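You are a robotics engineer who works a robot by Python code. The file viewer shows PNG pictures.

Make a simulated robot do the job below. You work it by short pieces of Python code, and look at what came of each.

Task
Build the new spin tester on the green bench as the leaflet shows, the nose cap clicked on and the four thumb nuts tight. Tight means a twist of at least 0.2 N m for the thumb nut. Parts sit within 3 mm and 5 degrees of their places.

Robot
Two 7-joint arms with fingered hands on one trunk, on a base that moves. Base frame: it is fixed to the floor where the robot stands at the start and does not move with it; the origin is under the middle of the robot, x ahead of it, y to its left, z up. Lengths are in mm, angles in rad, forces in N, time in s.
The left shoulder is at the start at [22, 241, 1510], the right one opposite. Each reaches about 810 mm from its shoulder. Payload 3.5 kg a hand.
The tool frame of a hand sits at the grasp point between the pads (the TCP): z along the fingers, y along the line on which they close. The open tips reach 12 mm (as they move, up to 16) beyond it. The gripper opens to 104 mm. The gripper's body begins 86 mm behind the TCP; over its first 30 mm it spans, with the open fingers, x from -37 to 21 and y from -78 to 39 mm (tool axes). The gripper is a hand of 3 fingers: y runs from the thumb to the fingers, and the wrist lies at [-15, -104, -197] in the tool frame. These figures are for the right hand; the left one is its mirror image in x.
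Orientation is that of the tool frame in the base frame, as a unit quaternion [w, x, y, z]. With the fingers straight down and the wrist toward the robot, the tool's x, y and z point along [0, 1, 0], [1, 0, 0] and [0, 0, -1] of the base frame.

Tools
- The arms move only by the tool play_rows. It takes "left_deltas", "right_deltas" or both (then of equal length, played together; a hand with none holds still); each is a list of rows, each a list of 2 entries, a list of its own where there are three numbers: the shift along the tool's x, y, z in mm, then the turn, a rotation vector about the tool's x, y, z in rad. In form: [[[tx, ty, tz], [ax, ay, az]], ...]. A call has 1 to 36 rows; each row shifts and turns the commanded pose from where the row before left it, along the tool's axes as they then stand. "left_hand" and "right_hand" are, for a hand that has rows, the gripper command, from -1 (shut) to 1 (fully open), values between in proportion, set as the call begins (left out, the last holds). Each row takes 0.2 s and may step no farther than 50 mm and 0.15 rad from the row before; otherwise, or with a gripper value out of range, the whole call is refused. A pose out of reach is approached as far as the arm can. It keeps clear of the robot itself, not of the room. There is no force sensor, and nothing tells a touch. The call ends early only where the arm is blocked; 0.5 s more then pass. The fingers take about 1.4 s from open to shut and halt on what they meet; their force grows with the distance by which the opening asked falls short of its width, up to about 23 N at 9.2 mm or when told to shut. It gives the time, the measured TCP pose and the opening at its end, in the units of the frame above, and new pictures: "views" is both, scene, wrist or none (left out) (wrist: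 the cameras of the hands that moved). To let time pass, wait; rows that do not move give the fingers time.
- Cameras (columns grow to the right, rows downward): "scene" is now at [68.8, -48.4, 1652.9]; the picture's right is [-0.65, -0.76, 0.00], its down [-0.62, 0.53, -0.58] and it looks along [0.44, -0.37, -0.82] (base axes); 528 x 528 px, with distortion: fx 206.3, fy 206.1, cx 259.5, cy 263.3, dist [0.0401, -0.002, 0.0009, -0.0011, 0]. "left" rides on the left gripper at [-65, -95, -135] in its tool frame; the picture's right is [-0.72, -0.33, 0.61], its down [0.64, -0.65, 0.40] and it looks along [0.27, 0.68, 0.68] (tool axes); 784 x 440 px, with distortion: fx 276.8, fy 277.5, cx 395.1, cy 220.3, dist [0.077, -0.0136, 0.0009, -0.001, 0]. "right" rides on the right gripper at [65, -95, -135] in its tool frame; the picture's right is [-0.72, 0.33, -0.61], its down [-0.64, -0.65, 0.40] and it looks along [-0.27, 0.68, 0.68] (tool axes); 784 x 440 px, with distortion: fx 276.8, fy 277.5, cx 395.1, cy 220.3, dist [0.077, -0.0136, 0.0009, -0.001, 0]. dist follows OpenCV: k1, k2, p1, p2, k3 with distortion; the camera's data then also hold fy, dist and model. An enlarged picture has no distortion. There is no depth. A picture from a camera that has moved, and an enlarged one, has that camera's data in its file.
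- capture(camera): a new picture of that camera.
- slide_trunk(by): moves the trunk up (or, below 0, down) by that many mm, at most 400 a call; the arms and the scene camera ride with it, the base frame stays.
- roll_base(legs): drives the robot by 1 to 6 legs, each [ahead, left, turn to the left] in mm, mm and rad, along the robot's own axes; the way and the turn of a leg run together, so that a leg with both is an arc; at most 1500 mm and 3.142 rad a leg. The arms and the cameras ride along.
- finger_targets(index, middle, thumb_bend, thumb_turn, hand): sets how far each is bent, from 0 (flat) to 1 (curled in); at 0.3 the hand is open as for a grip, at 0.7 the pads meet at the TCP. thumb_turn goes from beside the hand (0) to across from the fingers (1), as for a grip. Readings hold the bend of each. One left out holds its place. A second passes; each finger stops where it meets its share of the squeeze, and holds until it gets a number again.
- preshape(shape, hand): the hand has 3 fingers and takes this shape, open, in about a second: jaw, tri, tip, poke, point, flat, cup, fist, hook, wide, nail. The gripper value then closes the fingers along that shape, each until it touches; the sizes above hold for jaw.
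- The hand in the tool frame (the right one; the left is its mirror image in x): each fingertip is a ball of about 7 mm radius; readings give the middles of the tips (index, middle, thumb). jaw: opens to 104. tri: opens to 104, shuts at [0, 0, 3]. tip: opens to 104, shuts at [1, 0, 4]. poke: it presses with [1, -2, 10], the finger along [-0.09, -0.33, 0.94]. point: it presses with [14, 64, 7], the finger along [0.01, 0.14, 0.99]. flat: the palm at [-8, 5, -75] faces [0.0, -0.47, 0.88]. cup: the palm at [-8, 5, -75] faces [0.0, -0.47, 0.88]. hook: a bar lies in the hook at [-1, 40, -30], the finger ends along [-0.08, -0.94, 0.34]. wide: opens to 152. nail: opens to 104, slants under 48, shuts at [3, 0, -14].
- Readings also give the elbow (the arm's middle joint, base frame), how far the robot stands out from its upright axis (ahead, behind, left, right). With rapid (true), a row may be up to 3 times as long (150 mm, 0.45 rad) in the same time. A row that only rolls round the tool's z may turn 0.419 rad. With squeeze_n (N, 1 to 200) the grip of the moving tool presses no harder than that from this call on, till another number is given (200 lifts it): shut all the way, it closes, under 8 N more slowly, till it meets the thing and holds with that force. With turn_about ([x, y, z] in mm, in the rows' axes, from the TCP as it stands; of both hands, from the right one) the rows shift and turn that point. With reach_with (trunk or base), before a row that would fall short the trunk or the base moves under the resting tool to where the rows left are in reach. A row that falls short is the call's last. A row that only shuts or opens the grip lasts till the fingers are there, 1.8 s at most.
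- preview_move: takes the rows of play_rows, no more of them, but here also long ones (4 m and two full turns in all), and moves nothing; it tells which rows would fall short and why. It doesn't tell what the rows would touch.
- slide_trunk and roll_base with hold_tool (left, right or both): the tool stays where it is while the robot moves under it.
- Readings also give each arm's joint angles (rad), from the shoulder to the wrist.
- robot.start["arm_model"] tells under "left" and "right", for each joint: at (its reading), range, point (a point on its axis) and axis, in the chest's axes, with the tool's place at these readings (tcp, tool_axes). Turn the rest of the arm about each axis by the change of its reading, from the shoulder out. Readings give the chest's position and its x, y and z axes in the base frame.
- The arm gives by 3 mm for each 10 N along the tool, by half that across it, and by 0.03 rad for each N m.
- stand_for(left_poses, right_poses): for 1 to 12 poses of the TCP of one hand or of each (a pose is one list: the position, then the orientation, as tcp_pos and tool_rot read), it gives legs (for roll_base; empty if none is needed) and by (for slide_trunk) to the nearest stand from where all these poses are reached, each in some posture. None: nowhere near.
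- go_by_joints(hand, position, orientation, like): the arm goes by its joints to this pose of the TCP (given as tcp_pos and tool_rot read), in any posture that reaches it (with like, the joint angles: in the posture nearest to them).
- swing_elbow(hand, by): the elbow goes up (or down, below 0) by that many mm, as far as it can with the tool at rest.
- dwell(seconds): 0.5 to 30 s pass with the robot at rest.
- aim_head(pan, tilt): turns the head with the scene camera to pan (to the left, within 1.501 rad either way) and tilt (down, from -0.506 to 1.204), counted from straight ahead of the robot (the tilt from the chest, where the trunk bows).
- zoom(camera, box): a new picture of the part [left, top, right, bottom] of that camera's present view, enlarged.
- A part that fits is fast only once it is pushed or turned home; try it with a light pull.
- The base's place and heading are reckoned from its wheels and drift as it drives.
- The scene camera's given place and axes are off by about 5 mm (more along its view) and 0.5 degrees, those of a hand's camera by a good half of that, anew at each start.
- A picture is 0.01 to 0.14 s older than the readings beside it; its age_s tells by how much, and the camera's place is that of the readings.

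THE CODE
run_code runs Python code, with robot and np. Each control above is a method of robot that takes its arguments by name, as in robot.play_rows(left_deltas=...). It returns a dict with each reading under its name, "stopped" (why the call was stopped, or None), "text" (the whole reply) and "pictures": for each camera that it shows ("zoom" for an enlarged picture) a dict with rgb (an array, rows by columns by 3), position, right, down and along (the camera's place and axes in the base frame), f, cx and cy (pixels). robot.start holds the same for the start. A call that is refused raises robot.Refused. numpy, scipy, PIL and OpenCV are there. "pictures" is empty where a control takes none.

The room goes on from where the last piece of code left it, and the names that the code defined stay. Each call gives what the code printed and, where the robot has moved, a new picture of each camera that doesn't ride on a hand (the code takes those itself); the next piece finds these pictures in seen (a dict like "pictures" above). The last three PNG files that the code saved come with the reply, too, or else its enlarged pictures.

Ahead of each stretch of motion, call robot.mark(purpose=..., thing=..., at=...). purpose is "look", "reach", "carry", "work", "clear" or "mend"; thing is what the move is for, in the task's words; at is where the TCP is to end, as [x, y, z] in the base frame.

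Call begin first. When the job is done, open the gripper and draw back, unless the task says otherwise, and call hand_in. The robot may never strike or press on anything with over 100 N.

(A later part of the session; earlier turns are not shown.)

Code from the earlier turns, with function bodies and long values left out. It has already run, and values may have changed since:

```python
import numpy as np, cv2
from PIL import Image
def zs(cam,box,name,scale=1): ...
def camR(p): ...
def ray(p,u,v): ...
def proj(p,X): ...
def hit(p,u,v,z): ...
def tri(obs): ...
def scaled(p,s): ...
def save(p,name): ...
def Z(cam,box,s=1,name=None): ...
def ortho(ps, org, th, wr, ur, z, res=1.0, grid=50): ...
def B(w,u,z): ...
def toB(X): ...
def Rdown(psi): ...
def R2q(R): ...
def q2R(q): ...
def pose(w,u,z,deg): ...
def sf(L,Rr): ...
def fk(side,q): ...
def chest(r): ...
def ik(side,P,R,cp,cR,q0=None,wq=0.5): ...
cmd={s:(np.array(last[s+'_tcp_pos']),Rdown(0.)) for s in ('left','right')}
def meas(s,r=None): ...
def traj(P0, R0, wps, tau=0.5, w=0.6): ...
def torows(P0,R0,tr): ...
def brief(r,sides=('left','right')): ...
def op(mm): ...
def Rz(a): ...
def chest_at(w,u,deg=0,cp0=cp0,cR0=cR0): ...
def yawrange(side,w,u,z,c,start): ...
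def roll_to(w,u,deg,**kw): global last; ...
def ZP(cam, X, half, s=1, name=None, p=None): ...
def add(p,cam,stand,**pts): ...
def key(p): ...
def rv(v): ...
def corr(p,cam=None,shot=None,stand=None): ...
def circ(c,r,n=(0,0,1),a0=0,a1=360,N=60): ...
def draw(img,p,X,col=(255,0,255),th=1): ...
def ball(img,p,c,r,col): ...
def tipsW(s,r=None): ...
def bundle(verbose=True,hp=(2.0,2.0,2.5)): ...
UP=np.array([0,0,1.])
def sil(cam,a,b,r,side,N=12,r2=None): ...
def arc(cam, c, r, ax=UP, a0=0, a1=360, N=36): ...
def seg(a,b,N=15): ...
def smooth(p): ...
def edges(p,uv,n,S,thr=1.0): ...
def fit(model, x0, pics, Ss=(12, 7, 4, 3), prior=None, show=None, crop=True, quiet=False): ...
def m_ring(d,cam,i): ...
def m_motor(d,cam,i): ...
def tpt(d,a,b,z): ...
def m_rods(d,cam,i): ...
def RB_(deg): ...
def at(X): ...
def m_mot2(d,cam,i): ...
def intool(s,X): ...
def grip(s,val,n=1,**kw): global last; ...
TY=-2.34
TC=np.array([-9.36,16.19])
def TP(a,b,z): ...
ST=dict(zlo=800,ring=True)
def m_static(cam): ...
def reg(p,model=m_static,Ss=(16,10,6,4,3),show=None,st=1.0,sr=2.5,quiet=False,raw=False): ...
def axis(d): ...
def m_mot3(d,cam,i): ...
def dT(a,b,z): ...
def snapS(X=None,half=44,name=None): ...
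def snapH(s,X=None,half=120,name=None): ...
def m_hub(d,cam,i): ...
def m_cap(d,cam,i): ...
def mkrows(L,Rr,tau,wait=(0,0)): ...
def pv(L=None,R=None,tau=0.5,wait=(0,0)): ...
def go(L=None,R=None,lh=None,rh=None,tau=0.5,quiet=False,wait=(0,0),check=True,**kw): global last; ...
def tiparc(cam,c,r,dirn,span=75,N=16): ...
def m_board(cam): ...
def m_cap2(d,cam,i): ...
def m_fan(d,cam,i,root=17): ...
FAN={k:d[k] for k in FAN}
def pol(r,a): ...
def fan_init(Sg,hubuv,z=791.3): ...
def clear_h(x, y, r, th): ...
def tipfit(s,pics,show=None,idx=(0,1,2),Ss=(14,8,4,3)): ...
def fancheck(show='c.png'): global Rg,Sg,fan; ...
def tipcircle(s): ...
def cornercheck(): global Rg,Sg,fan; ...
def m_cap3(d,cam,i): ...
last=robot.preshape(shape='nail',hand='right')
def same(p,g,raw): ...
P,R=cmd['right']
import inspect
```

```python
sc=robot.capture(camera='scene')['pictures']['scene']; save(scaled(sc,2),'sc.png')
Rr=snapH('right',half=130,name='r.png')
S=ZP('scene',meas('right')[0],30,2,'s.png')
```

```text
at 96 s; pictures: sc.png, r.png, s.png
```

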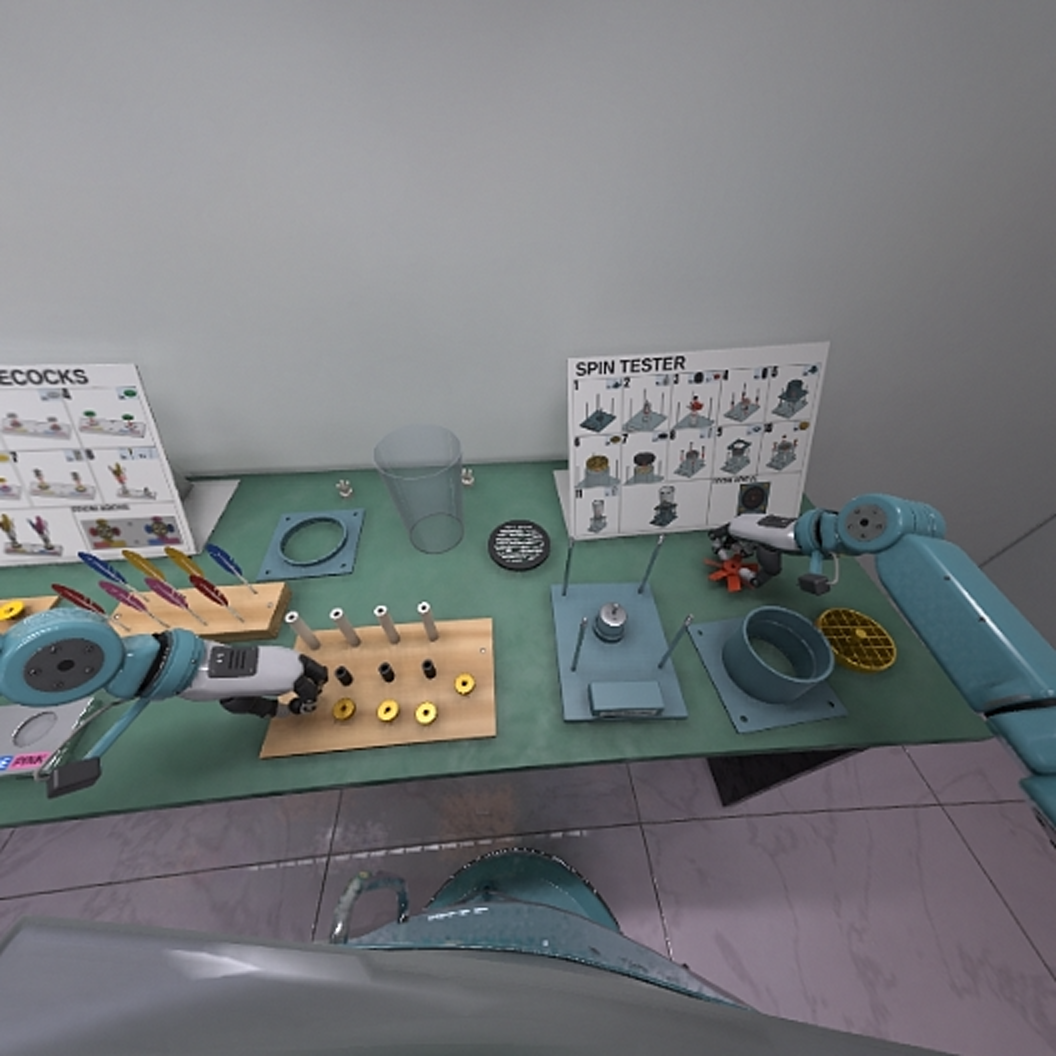

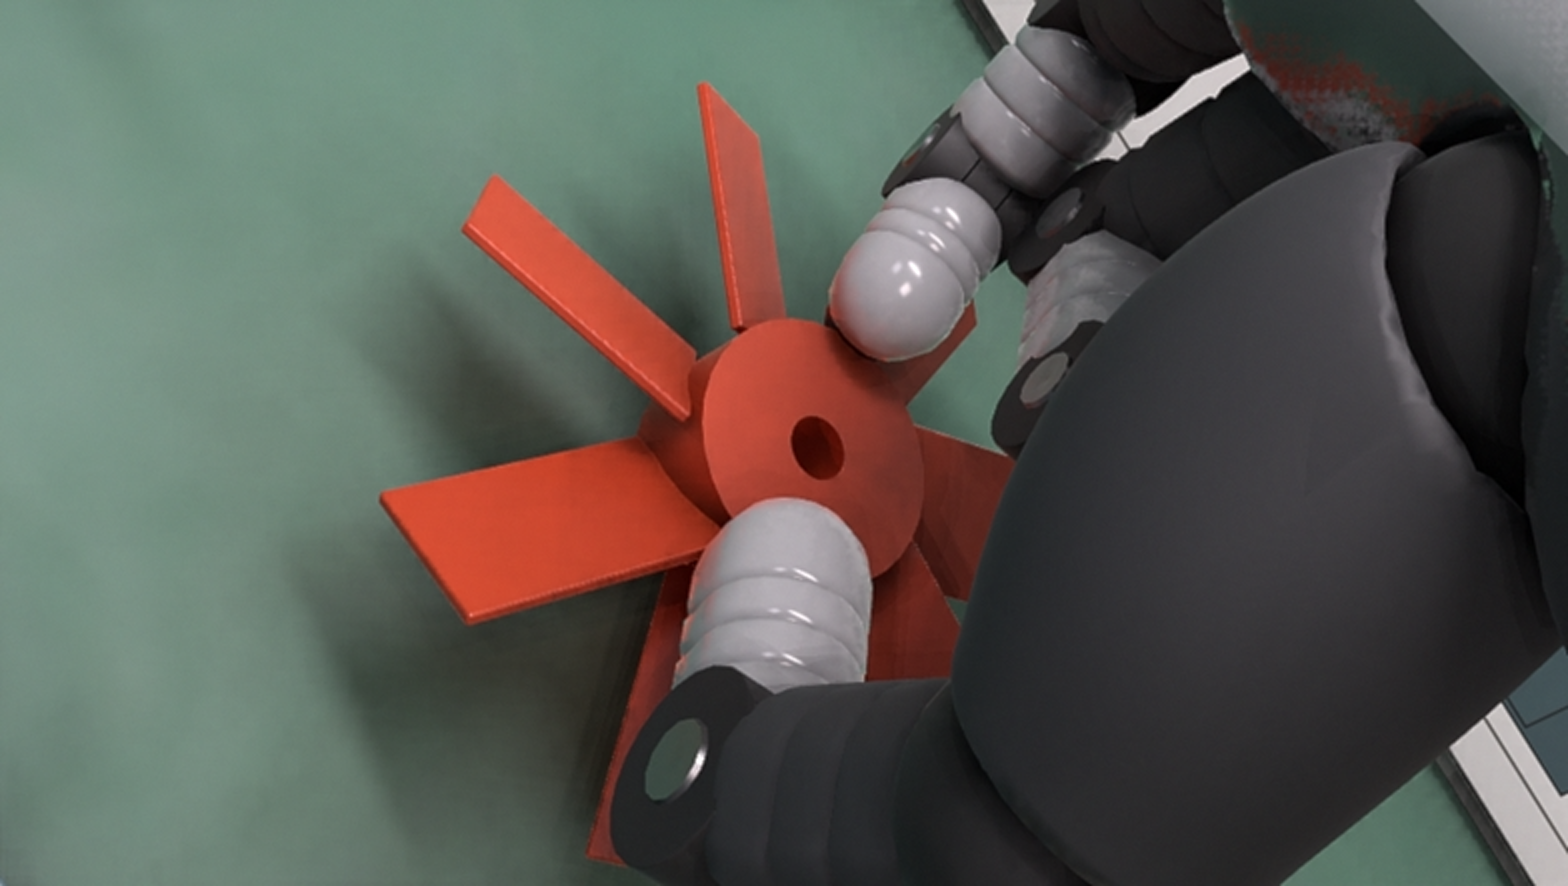

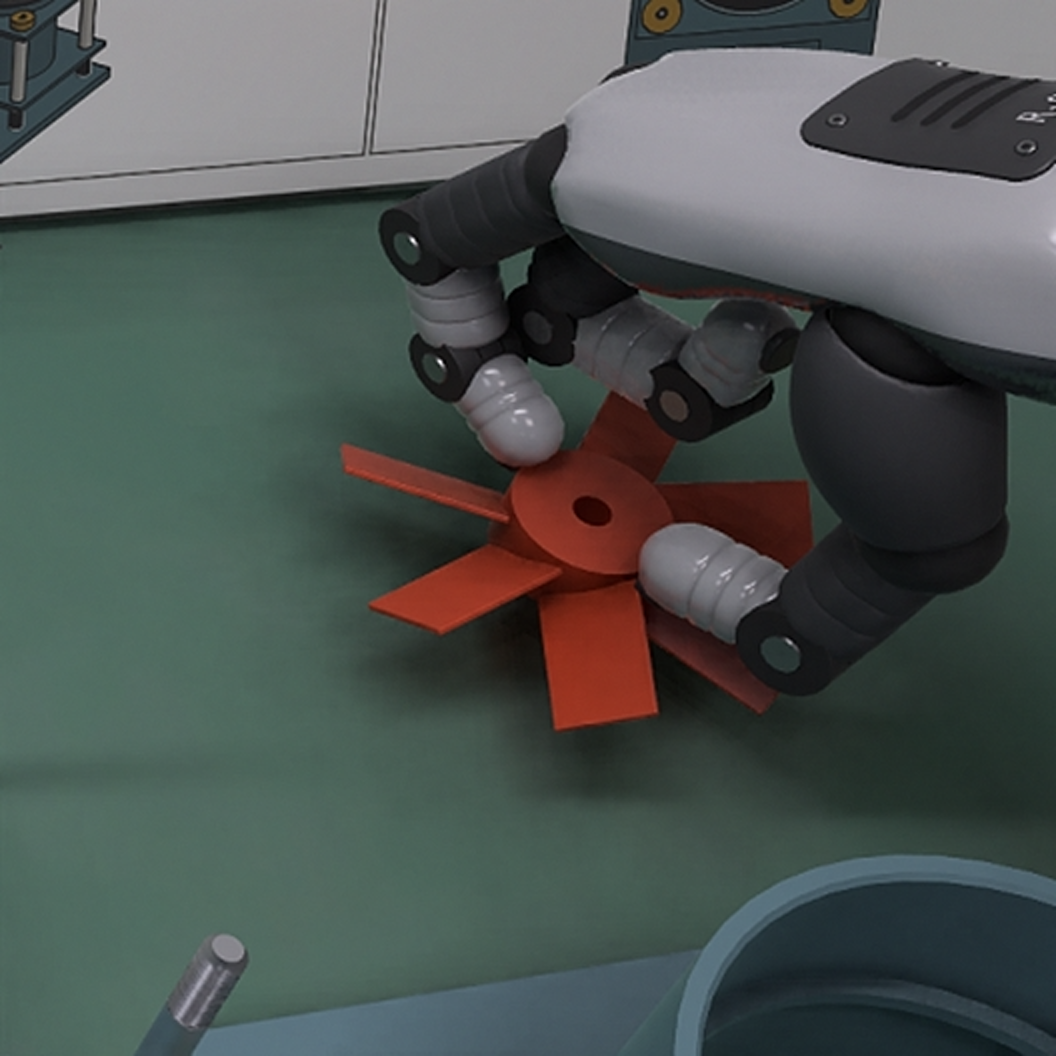

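```python
P,R=meas('right'); c=toB(P+R@[1.5,-0.5,-5.5])
pics=[corr(S),corr(Rr)]
d=fit(m_fan,dict(w=c[0],u=c[1],z=c[2],th=8,tw=0,tu=0),pics,Ss=(24,14,8,5,3),prior=dict(tw=200,tu=200),show='f.png')
print(intool('right',B(d['w'],d['u'],d['z'])), R.T@axis(d))
```

```text
{'w': (74.37, 0.04), 'u': (-199.7, 0.02), 'z': (809.75, 0.06), 'th': (8.93, 0.04), 'tw': (19.55, 1.26), 'tu': (3.17, 1.4)} inl 166 / 354
[ 0.4 -0.5 -5.7] [-0.  0. -1.]
at 96 s; pictures: f.png
```

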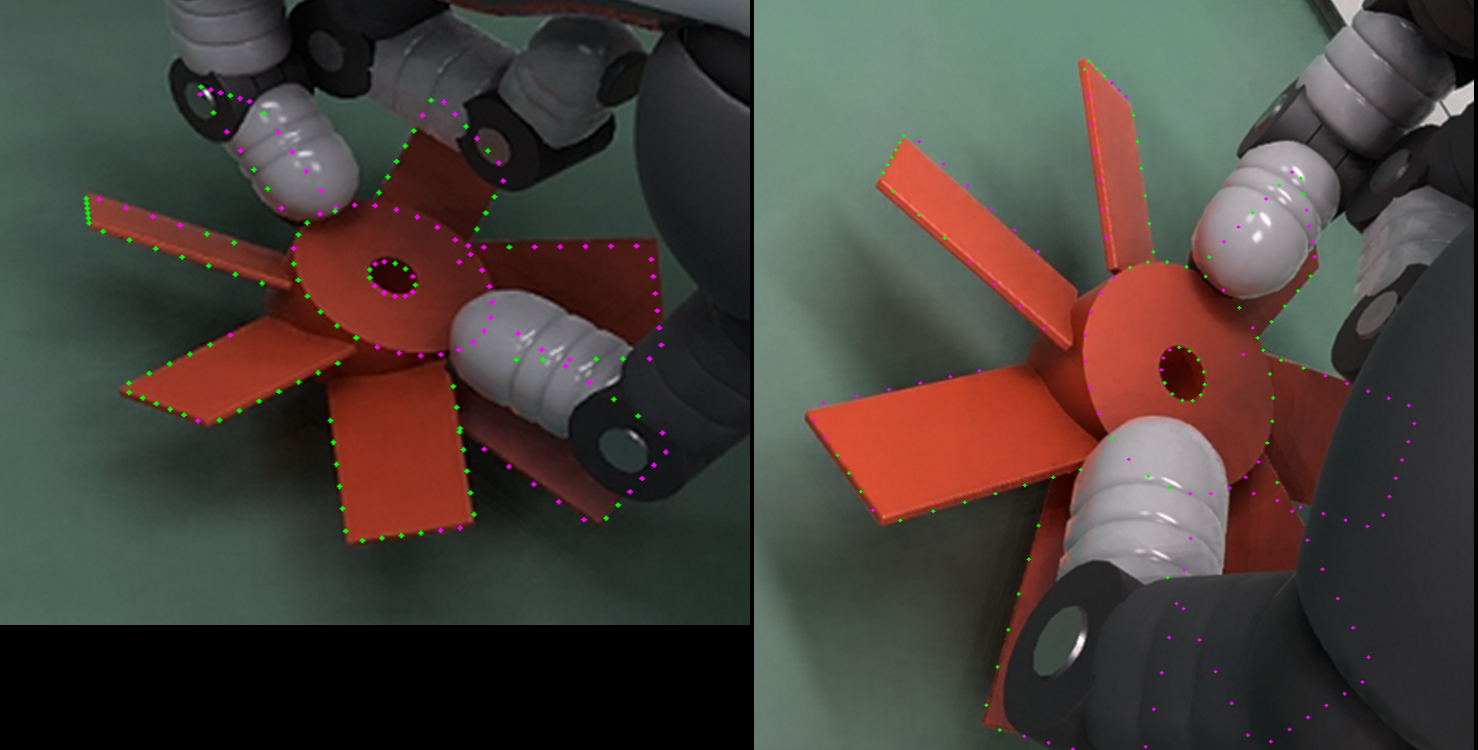

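```python
FANT=np.array([0.4,-0.5,-5.7])
Rf=RB_(79.0); off=Rf@FANT
Pf=TP(0,0,858+8+12)-off
P0=cmd['right'][0]; Pl=cmd['left'][0]
print(toB(Pf))
robot.mark(purpose='carry',thing='fan',at=at(Pf))
Rw=[(B(72,-195,880),RB_(35),110),(B(60,-165,958),RB_(50),120),(np.r_[Pf[:2],962],Rf,140),(np.r_[Pf[:2],900],Rf,90),(Pf,Rf,45)]
Lw=[(B(-94,425,900),RB_(-78),110),(B(-30,215,965),RB_(-92),130)]
r=go(Lw,Rw,tau=0.6,wait=(4,0))
S=snapS(TP(0,0,865),36,'s.png'); Rr=snapH('right',half=130,name='r.png'); Lf=snapH('left',TP(0,0,865),110,'l.png')
```

```text
[ -8.9  16.6 872.3]
24 rows: ['every row is in reach']
left P [ 515.6 -475.2  965.1] B [-30.5 214.8 965.1] err [-0.6 -0.   0.1] rot mrad [ 3.6 -2.6 -3.9] w 8.5 q [0.97, 0.72, -0.85, 2.07, 1.39, -1.35, -0.34]
right P [ 480.  -672.7  872.5] B [ -9.6  15.2 872.5] err [-1.1 -1.1  0.2] rot mrad [-1.9  0.5 -1.7] w 21.0 q [0.78, 0.44, -0.69, 1.66, 1.23, -1.45, -0.81]
t 101.4 stopped None [] chest [148.6, -406.5, 1211.7]
at 101 s; pictures: scene, s.png, r.png, l.png
```

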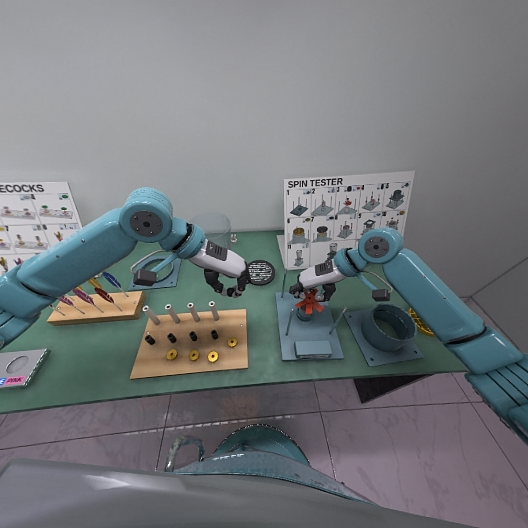

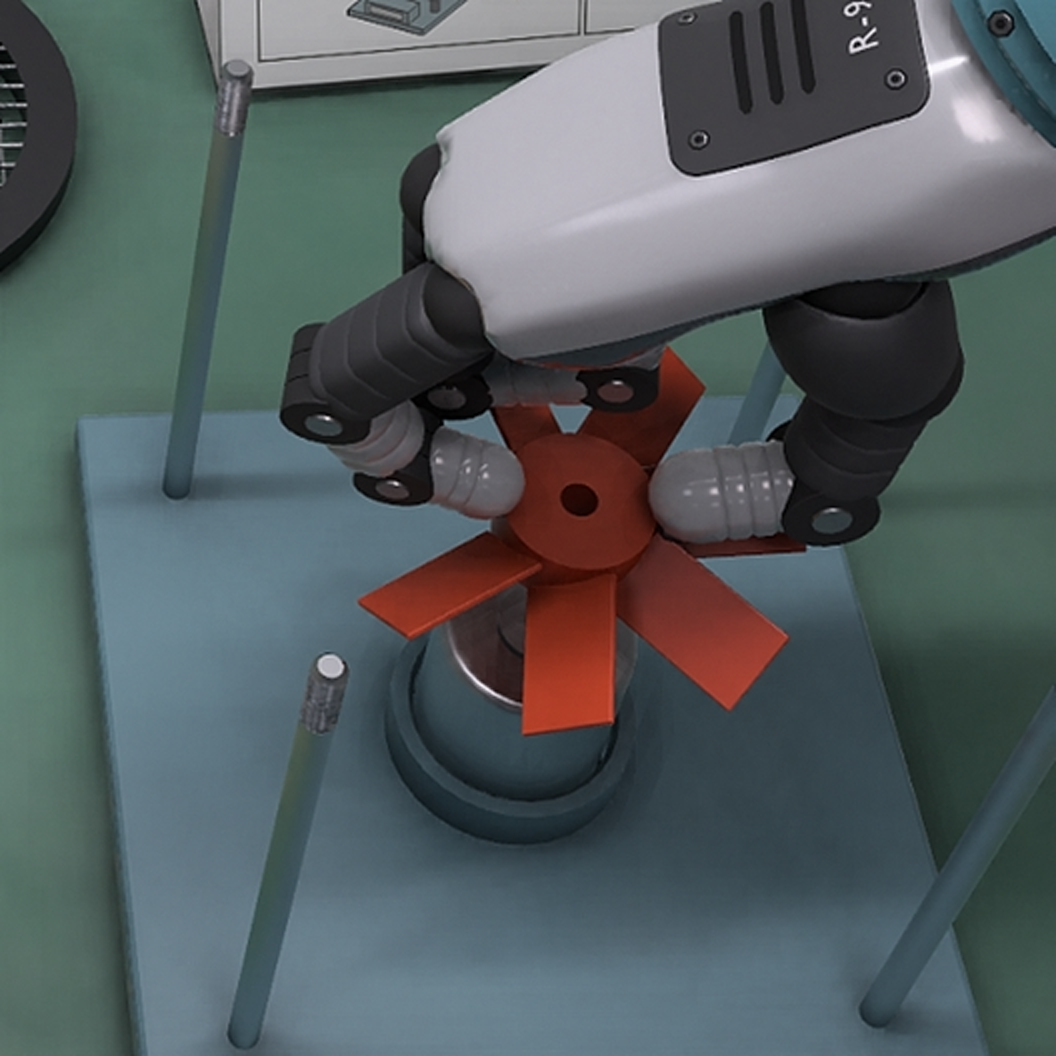

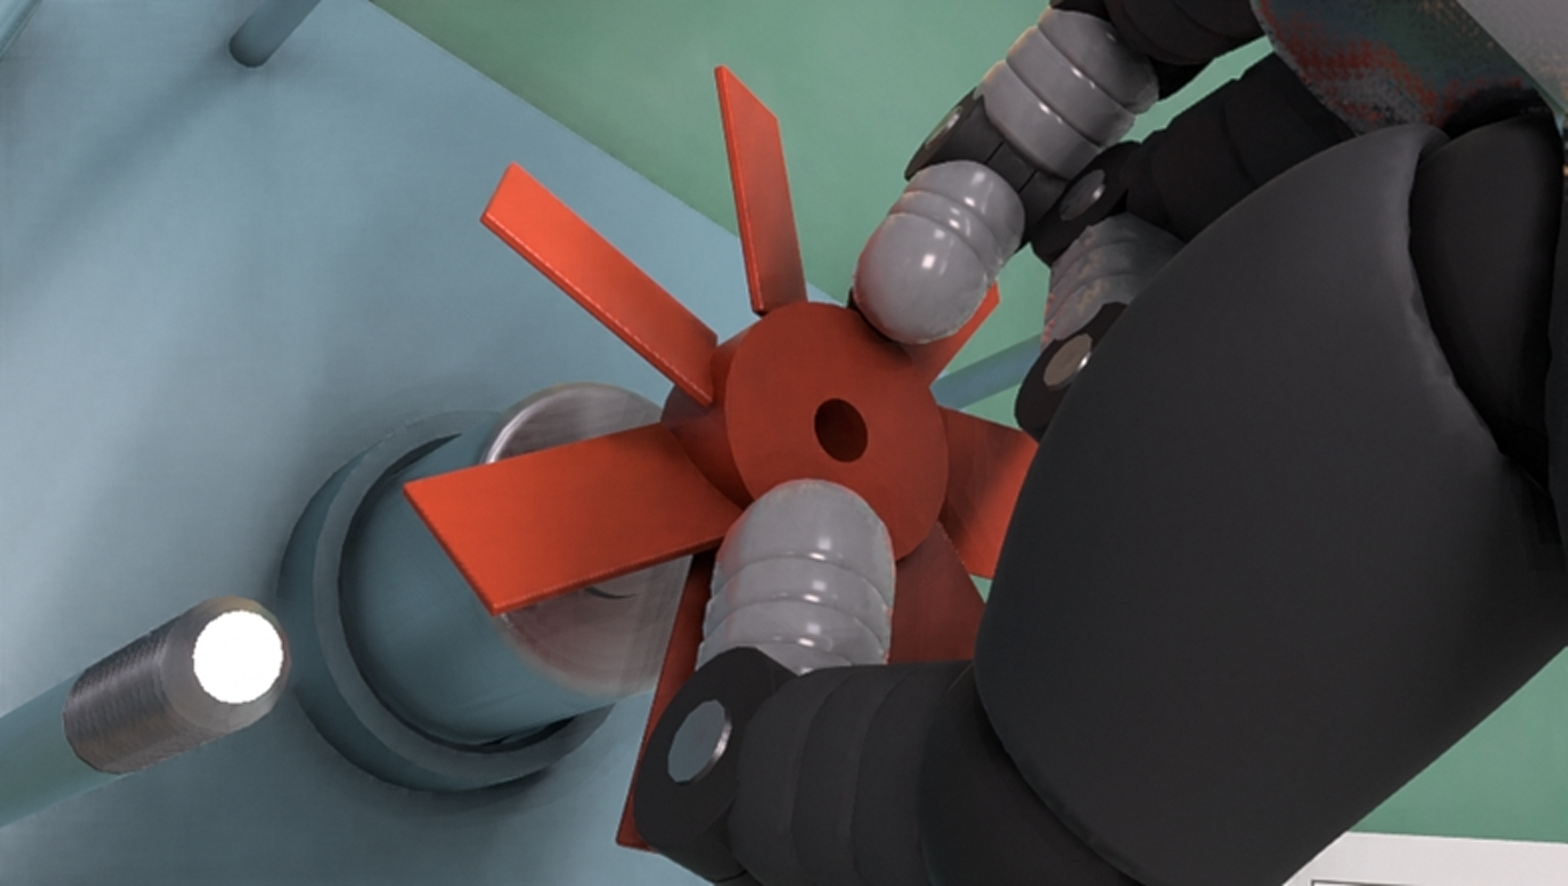

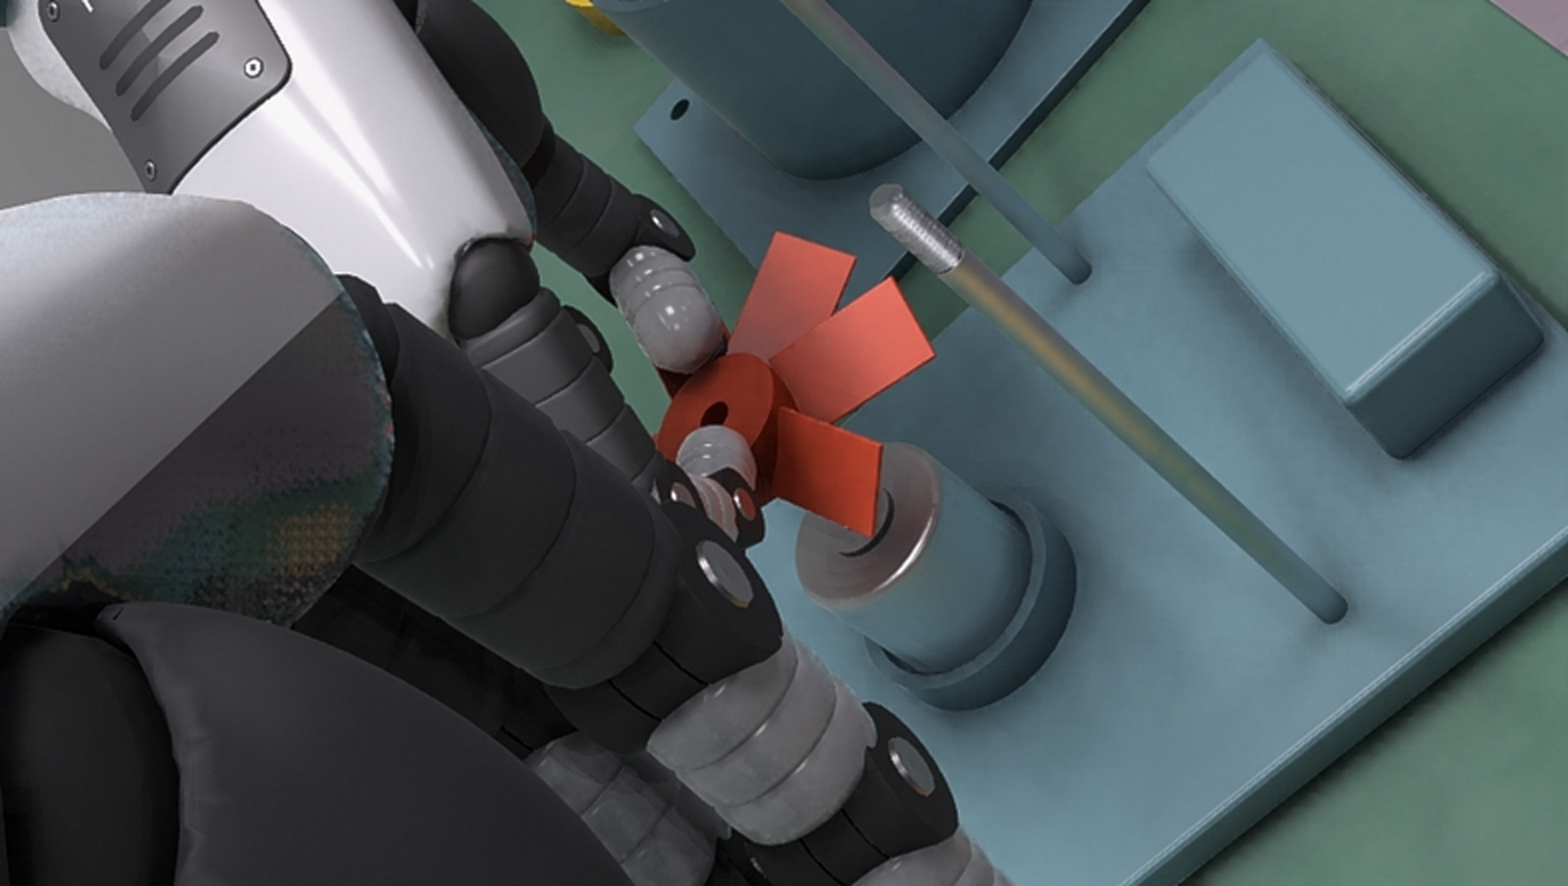

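```python
def toT(X):
    b=toB(X); y=np.radians(TY); d=b[:2]-np.array(TC); return np.array([d[0]*np.cos(y)+d[1]*np.sin(y),-d[0]*np.sin(y)+d[1]*np.cos(y),b[2]])
Sg=reg(S); Rg=reg(Rr,Ss=(24,16,10,6,4,3)); Lg=reg(Lf,Ss=(24,16,10,6,4,3))
P,R=meas('right'); c=toB(P+R@FANT)
d=fit(m_fan,dict(w=c[0],u=c[1],z=c[2],th=10.5,tw=0,tu=0),[Sg,Rg,Lg],Ss=(24,14,8,5,3),prior=dict(tw=200,tu=200))
X=B(d['w'],d['u'],d['z']); print('hub top T',toT(X),'bottom',toT(X-12*axis(d)),'intool',intool('right',X))
def m_mot4(d,cam,i):
    ax=axis(d); P=lambda h:TP(d['a'],d['b'],792.6)+ax*h
    return [sil(cam,P(14),P(37),d['r'],s) for s in (-1,1)]+[arc(cam,P(d['hb']),d['rb'],ax,-90,90,14)]
m=fit(m_mot4,dict(a=0,b=0,r=19,hb=42.5,rb=7),[Sg,Lg],show='m.png')
```

```text
{'x': (-0.38, 0.27), 'y': (0.58, 0.23), 'z': (-0.76, 0.21), 'a': (-1.24, 0.44), 'b': (-0.72, 0.52), 'c': (-0.23, 0.34)} inl 136 / 188
{'x': (0.27, 0.09), 'y': (0.3, 0.07), 'z': (-1.55, 0.25), 'a': (0.06, 0.51), 'b': (-3.73, 0.35), 'c': (-0.79, 0.53)} inl 55 / 188
{'x': (-0.21, 0.2), 'y': (0.91, 0.47), 'z': (-0.95, 0.21), 'a': (-0.68, 0.85), 'b': (0.78, 0.63), 'c': (-1.7, 0.51)} inl 86 / 188
{'w': (-9.03, 0.02), 'u': (16.57, 0.02), 'z': (879.9, 0.02), 'th': (11.49, 0.03), 'tw': (-35.13, 1.03), 'tu': (24.28, 1.02)} inl 338 / 531
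hub top T [  0.3   0.4 879.9] bottom [  0.7   0.1 867.9] intool [-0.3  1.4 -7.4]
{'a': (-0.18, 0.05), 'b': (0.24, 0.06), 'r': (18.98, 0.03), 'hb': (44.16, 0.2), 'rb': (7.66, 0.13)} inl 61 / 76
at 101 s; pictures: m.png
```

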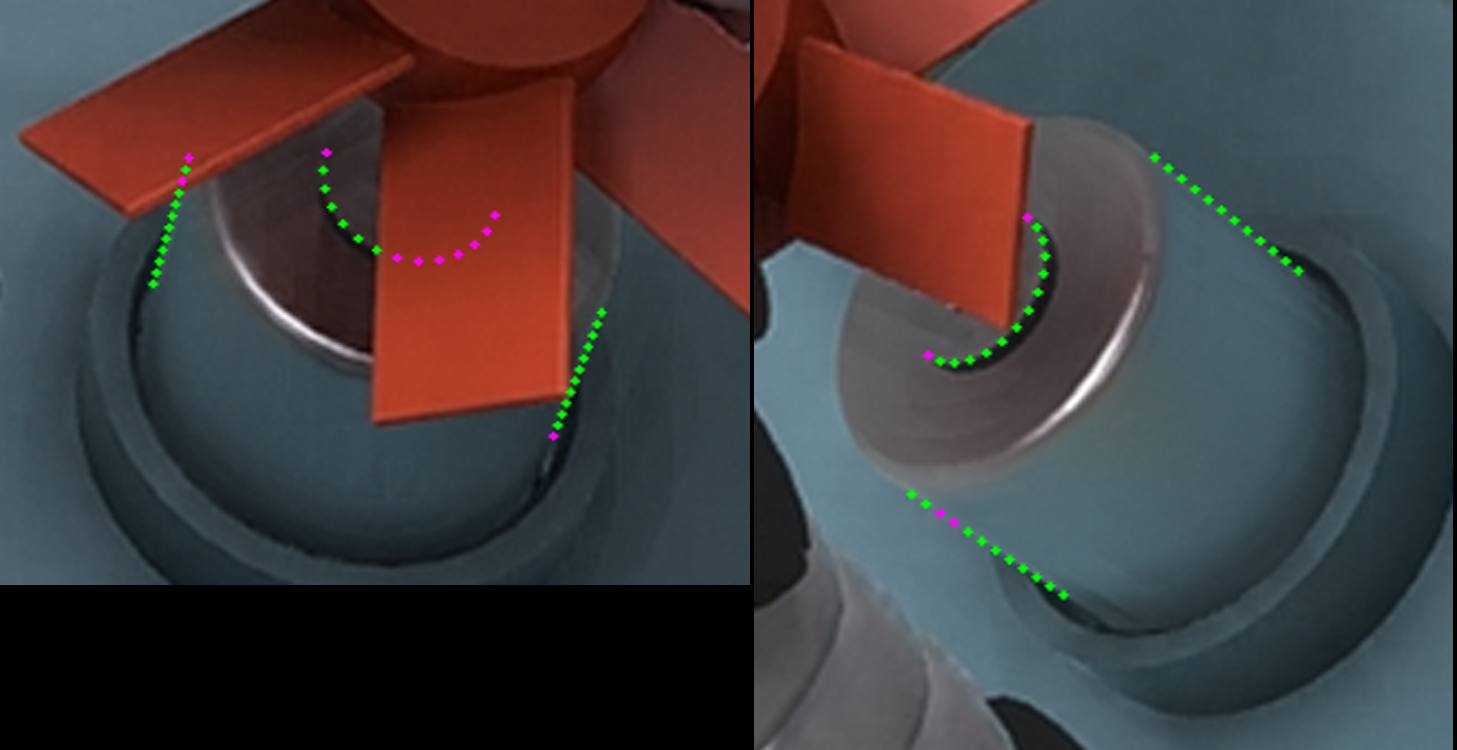

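```python
def realign(s,X,ax,Xt,axt=UP,dyaw=0.):
    # new commanded pose so that the held point X (axis ax) goes to Xt (axis axt)
    v=np.cross(ax,axt); Rc=rv(np.array(axt)*np.radians(dyaw))@rv(v); P,R=cmd[s]
    return np.array(Xt)+Rc@(P-X),Rc@R
Xb=X-12*axis(d)
Pn,Rn=realign('right',Xb,axis(d),TP(-0.2,0.25,860.3),dyaw=-1)
r=go(None,[(Pn,Rn,14)],tau=0.4)
def fanfit(z,th=10.5,show=None):
    global Sg,Rg,Lg,S,Rr,Lf
    S=snapS(TP(0,0,865),36); Rr=snapH('right',half=150); Lf=snapH('left',TP(0,0,865),110)
    Sg=reg(S,quiet=True); Rg=reg(Rr,Ss=(24,16,10,6,4,3),quiet=True); Lg=reg(Lf,Ss=(24,16,10,6,4,3),quiet=True)
    c=toB(TP(0,0,z))
    d=fit(m_fan,dict(w=c[0],u=c[1],z=z,th=th,tw=0,tu=0),[Sg,Rg,Lg],Ss=(24,14,8,5,3),prior=dict(tw=200,tu=200),show=show)
    X=B(d['w'],d['u'],d['z']); print('hub top T',toT(X),'bottom',toT(X-12*axis(d)),'intool',intool('right',X)); return d,X
d,X=fanfit(872.3,show='f.png')
```

```text
5 rows: ['every row is in reach']
right P [ 481.1 -671.2  866.8] B [ -9.   17.  866.8] err [0.7 0.1 2.1] rot mrad [-1.6 -5.4 -5.2] w 19.9 q [0.77, 0.44, -0.68, 1.62, 1.25, -1.44, -0.81]
t 102.7 stopped None [] chest [148.7, -406.5, 1211.7]
{'w': (-10.76, 0.02), 'u': (16.79, 0.02), 'z': (871.87, 0.03), 'th': (10.07, 0.03), 'tw': (-15.22, 1.13), 'tu': (-8.05, 1.07)} inl 342 / 531
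hub top T [ -1.4   0.5 871.9] bottom [ -1.2   0.7 859.9] intool [ 1.9 -0.5 -5. ]
at 103 s; pictures: scene
```

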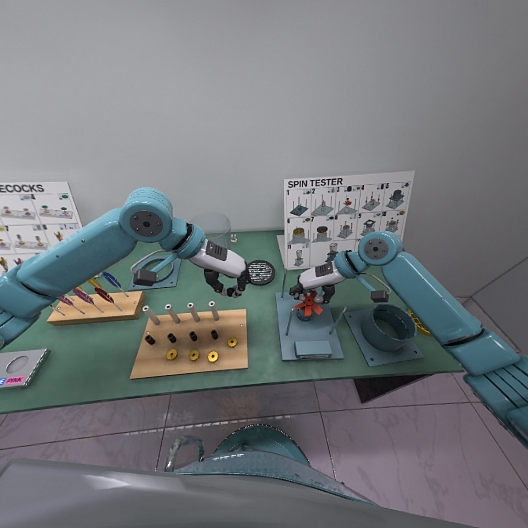

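```python
im=Image.open('f.png'); im.resize((1900,int(im.size[1]*1900/im.size[0]))).save('f2.png'); save(Rr,'r.png'); save(Lf,'l.png')
for q,p in ((Sg,S),(Rg,Rr),(Lg,Lf)): print(q['position']-corr(p)['position'])
```

```text
[-0.4  0.6 -0.8]
[ 0.7  0.2 -0.3]
[-0.2  0.9 -0.9]
at 103 s; pictures: f2.png, r.png, l.png
```

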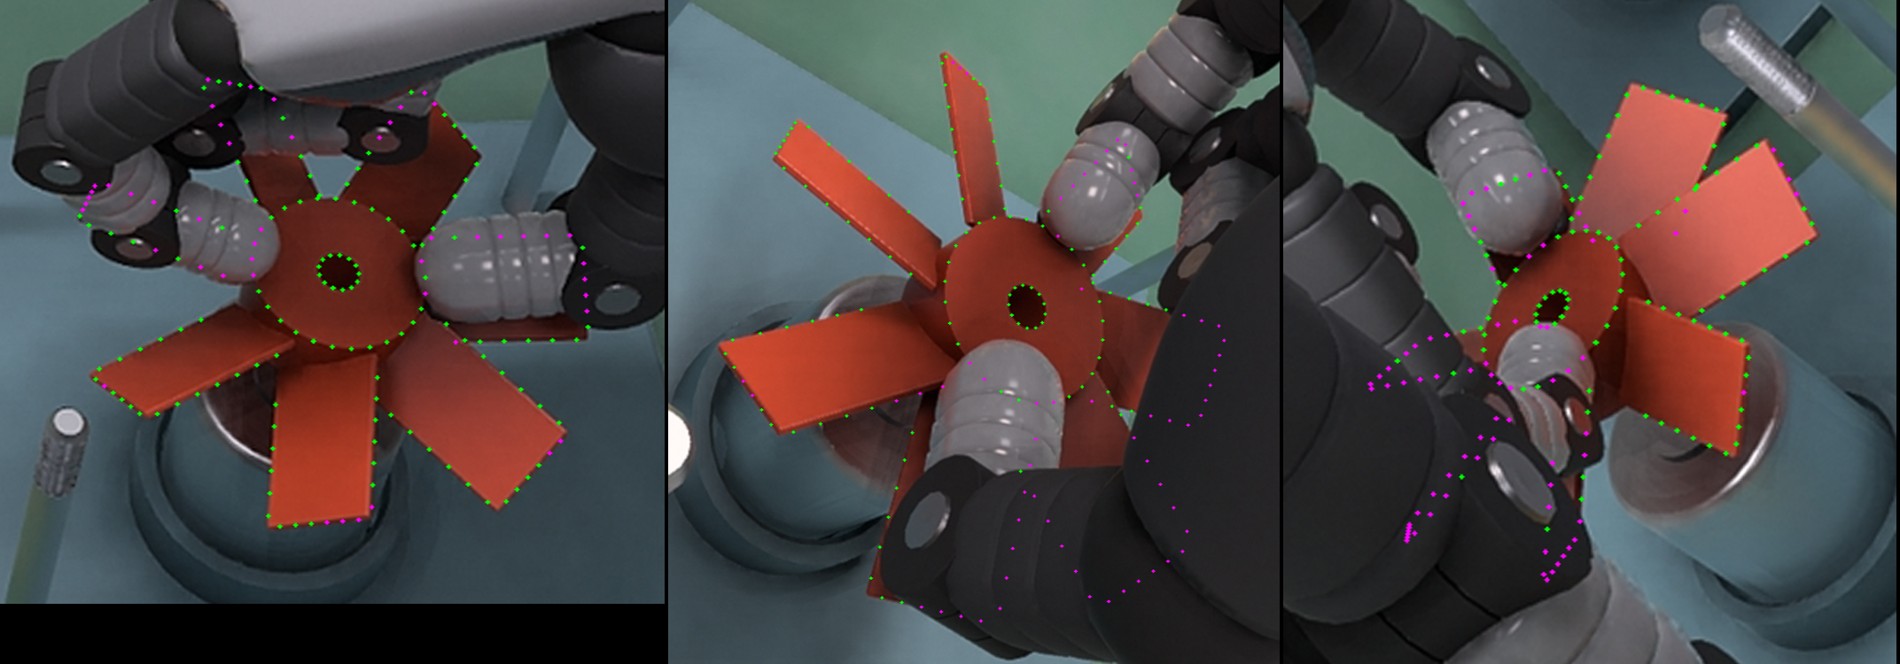

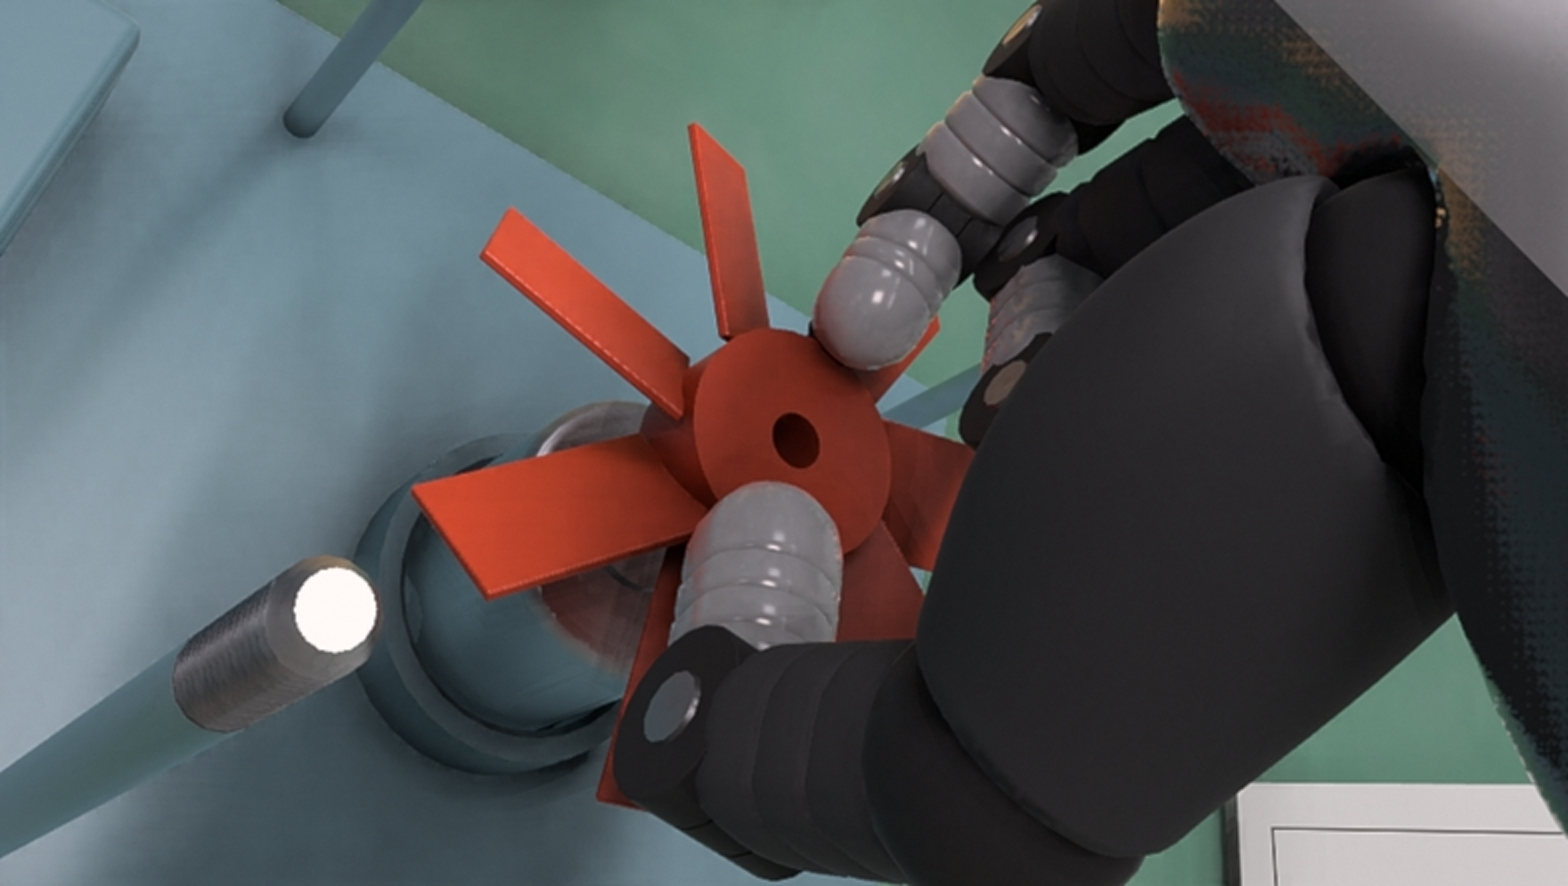

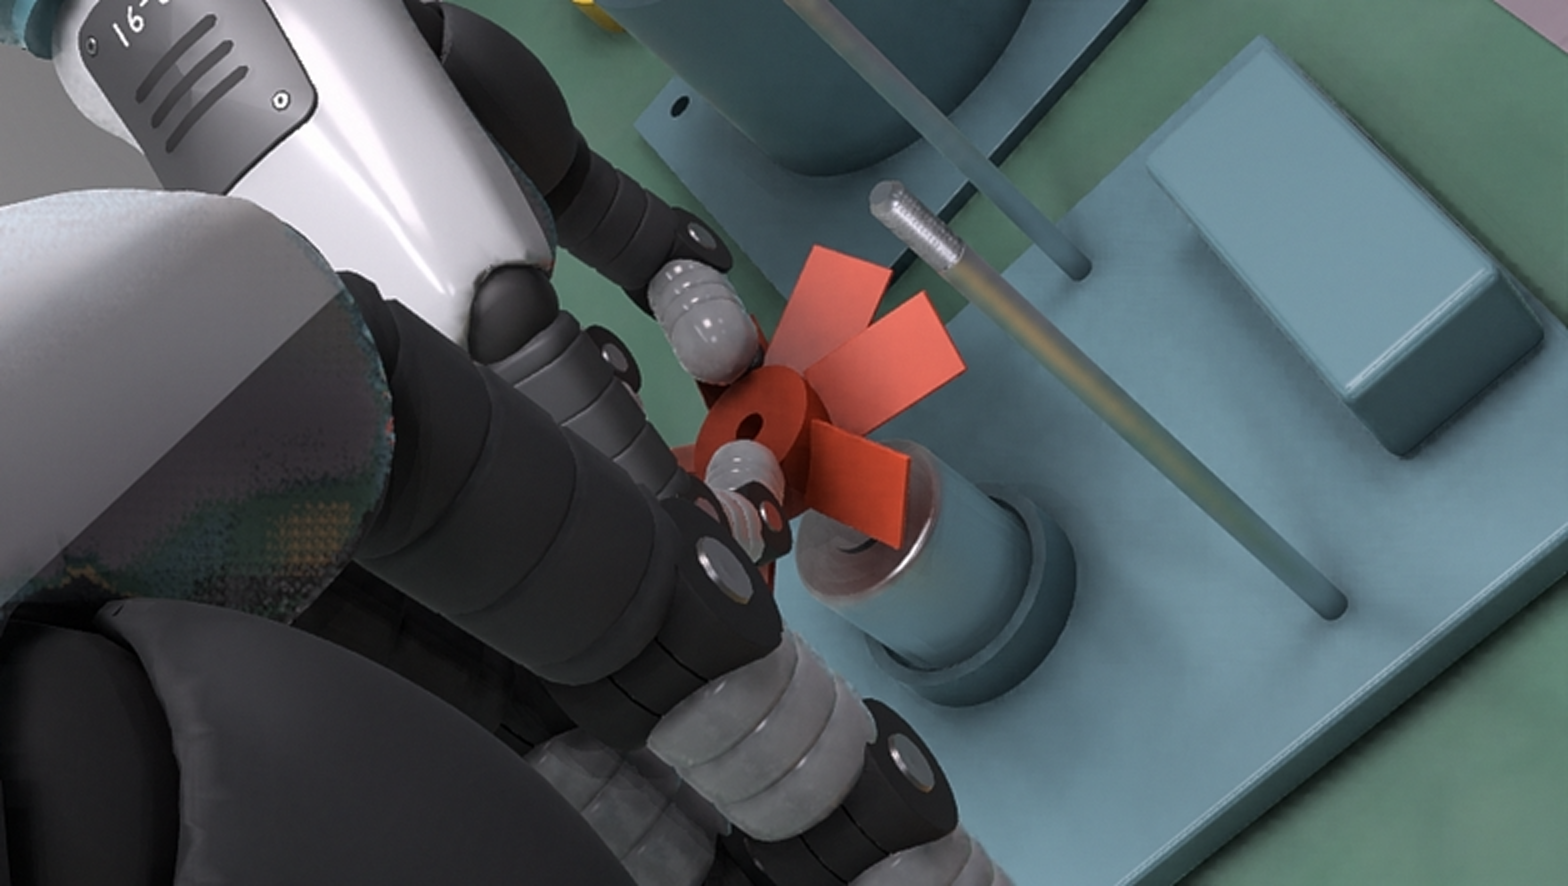

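```python
Pc=cmd['right'][0]
r=go(None,[(Pc+dT(1.0,-0.45,-0.8),None,4),(Pc+dT(1.0,-0.45,-5.5),None,8)],tau=0.3)
d,X=fanfit(866.5,show='f.png')
im=Image.open('f.png'); im.resize((1900,int(im.size[1]*1900/im.size[0]))).save('f.png')
```

```text
7 rows: ['every row is in reach']
right P [ 482.2 -671.8  860. ] B [ -7.8  16.7 860. ] err [1.  0.2 0.8] rot mrad [-1.5 -5.5 -3.3] w 19.9 q [0.76, 0.43, -0.68, 1.61, 1.24, -1.43, -0.83]
t 104.4 stopped None [] chest [148.6, -406.6, 1211.7]
{'w': (-9.46, 0.02), 'u': (16.76, 0.02), 'z': (866.54, 0.03), 'th': (10.96, 0.03), 'tw': (-42.46, 1.15), 'tu': (-3.85, 1.12)} inl 338 / 531
hub top T [ -0.1   0.6 866.5] bottom [  0.4   0.6 854.6] intool [ 1.9 -0.2 -6.5]
at 104 s; pictures: scene, f.png
```

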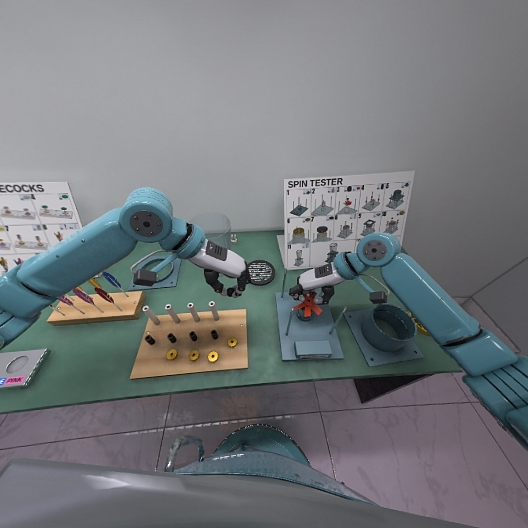

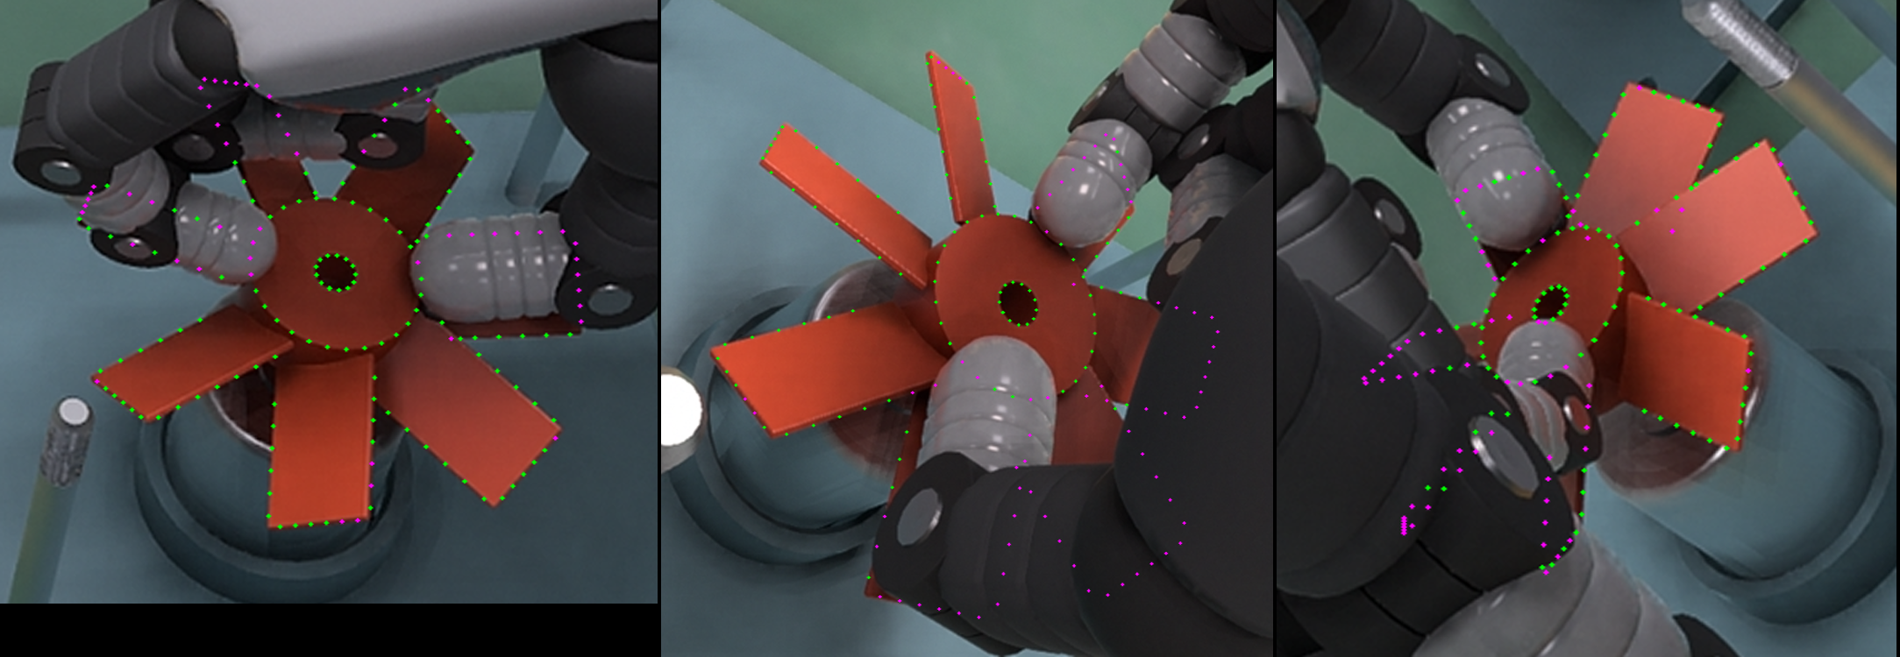

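```python
Pc=cmd['right'][0]
robot.mark(purpose='carry',thing='fan',at=at(Pc+dT(-0.1,-0.3,-18)))
r=go(None,[(Pc+dT(-0.1,-0.3,-3),None,10),(Pc+dT(-0.1,-0.3,-18),None,16)],tau=0.3)
d,X=fanfit(848.7,show='f.png')
im=Image.open('f.png'); im.resize((1900,int(im.size[1]*1900/im.size[0]))).save('f.png')
```

```text
8 rows: ['every row is in reach']
right P [ 481.7 -672.8  843.6] B [ -8.   15.6 843.6] err [ 0.7 -0.5  2.4] rot mrad [ 0.4 -5.9 -5.3] w 20.2 q [0.74, 0.43, -0.69, 1.57, 1.23, -1.4, -0.86]
t 106.1 stopped None [] chest [148.5, -406.5, 1211.7]
{'w': (-9.32, 0.02), 'u': (16.25, 0.02), 'z': (849.88, 0.03), 'th': (11.14, 0.04), 'tw': (-6.62, 1.42), 'tu': (3.72, 1.35)} inl 268 / 531
hub top T [  0.    0.1 849.9] bottom [  0.1   0.  837.9] intool [ 1.7  0.5 -6.2]
at 106 s; pictures: scene, f.png
```

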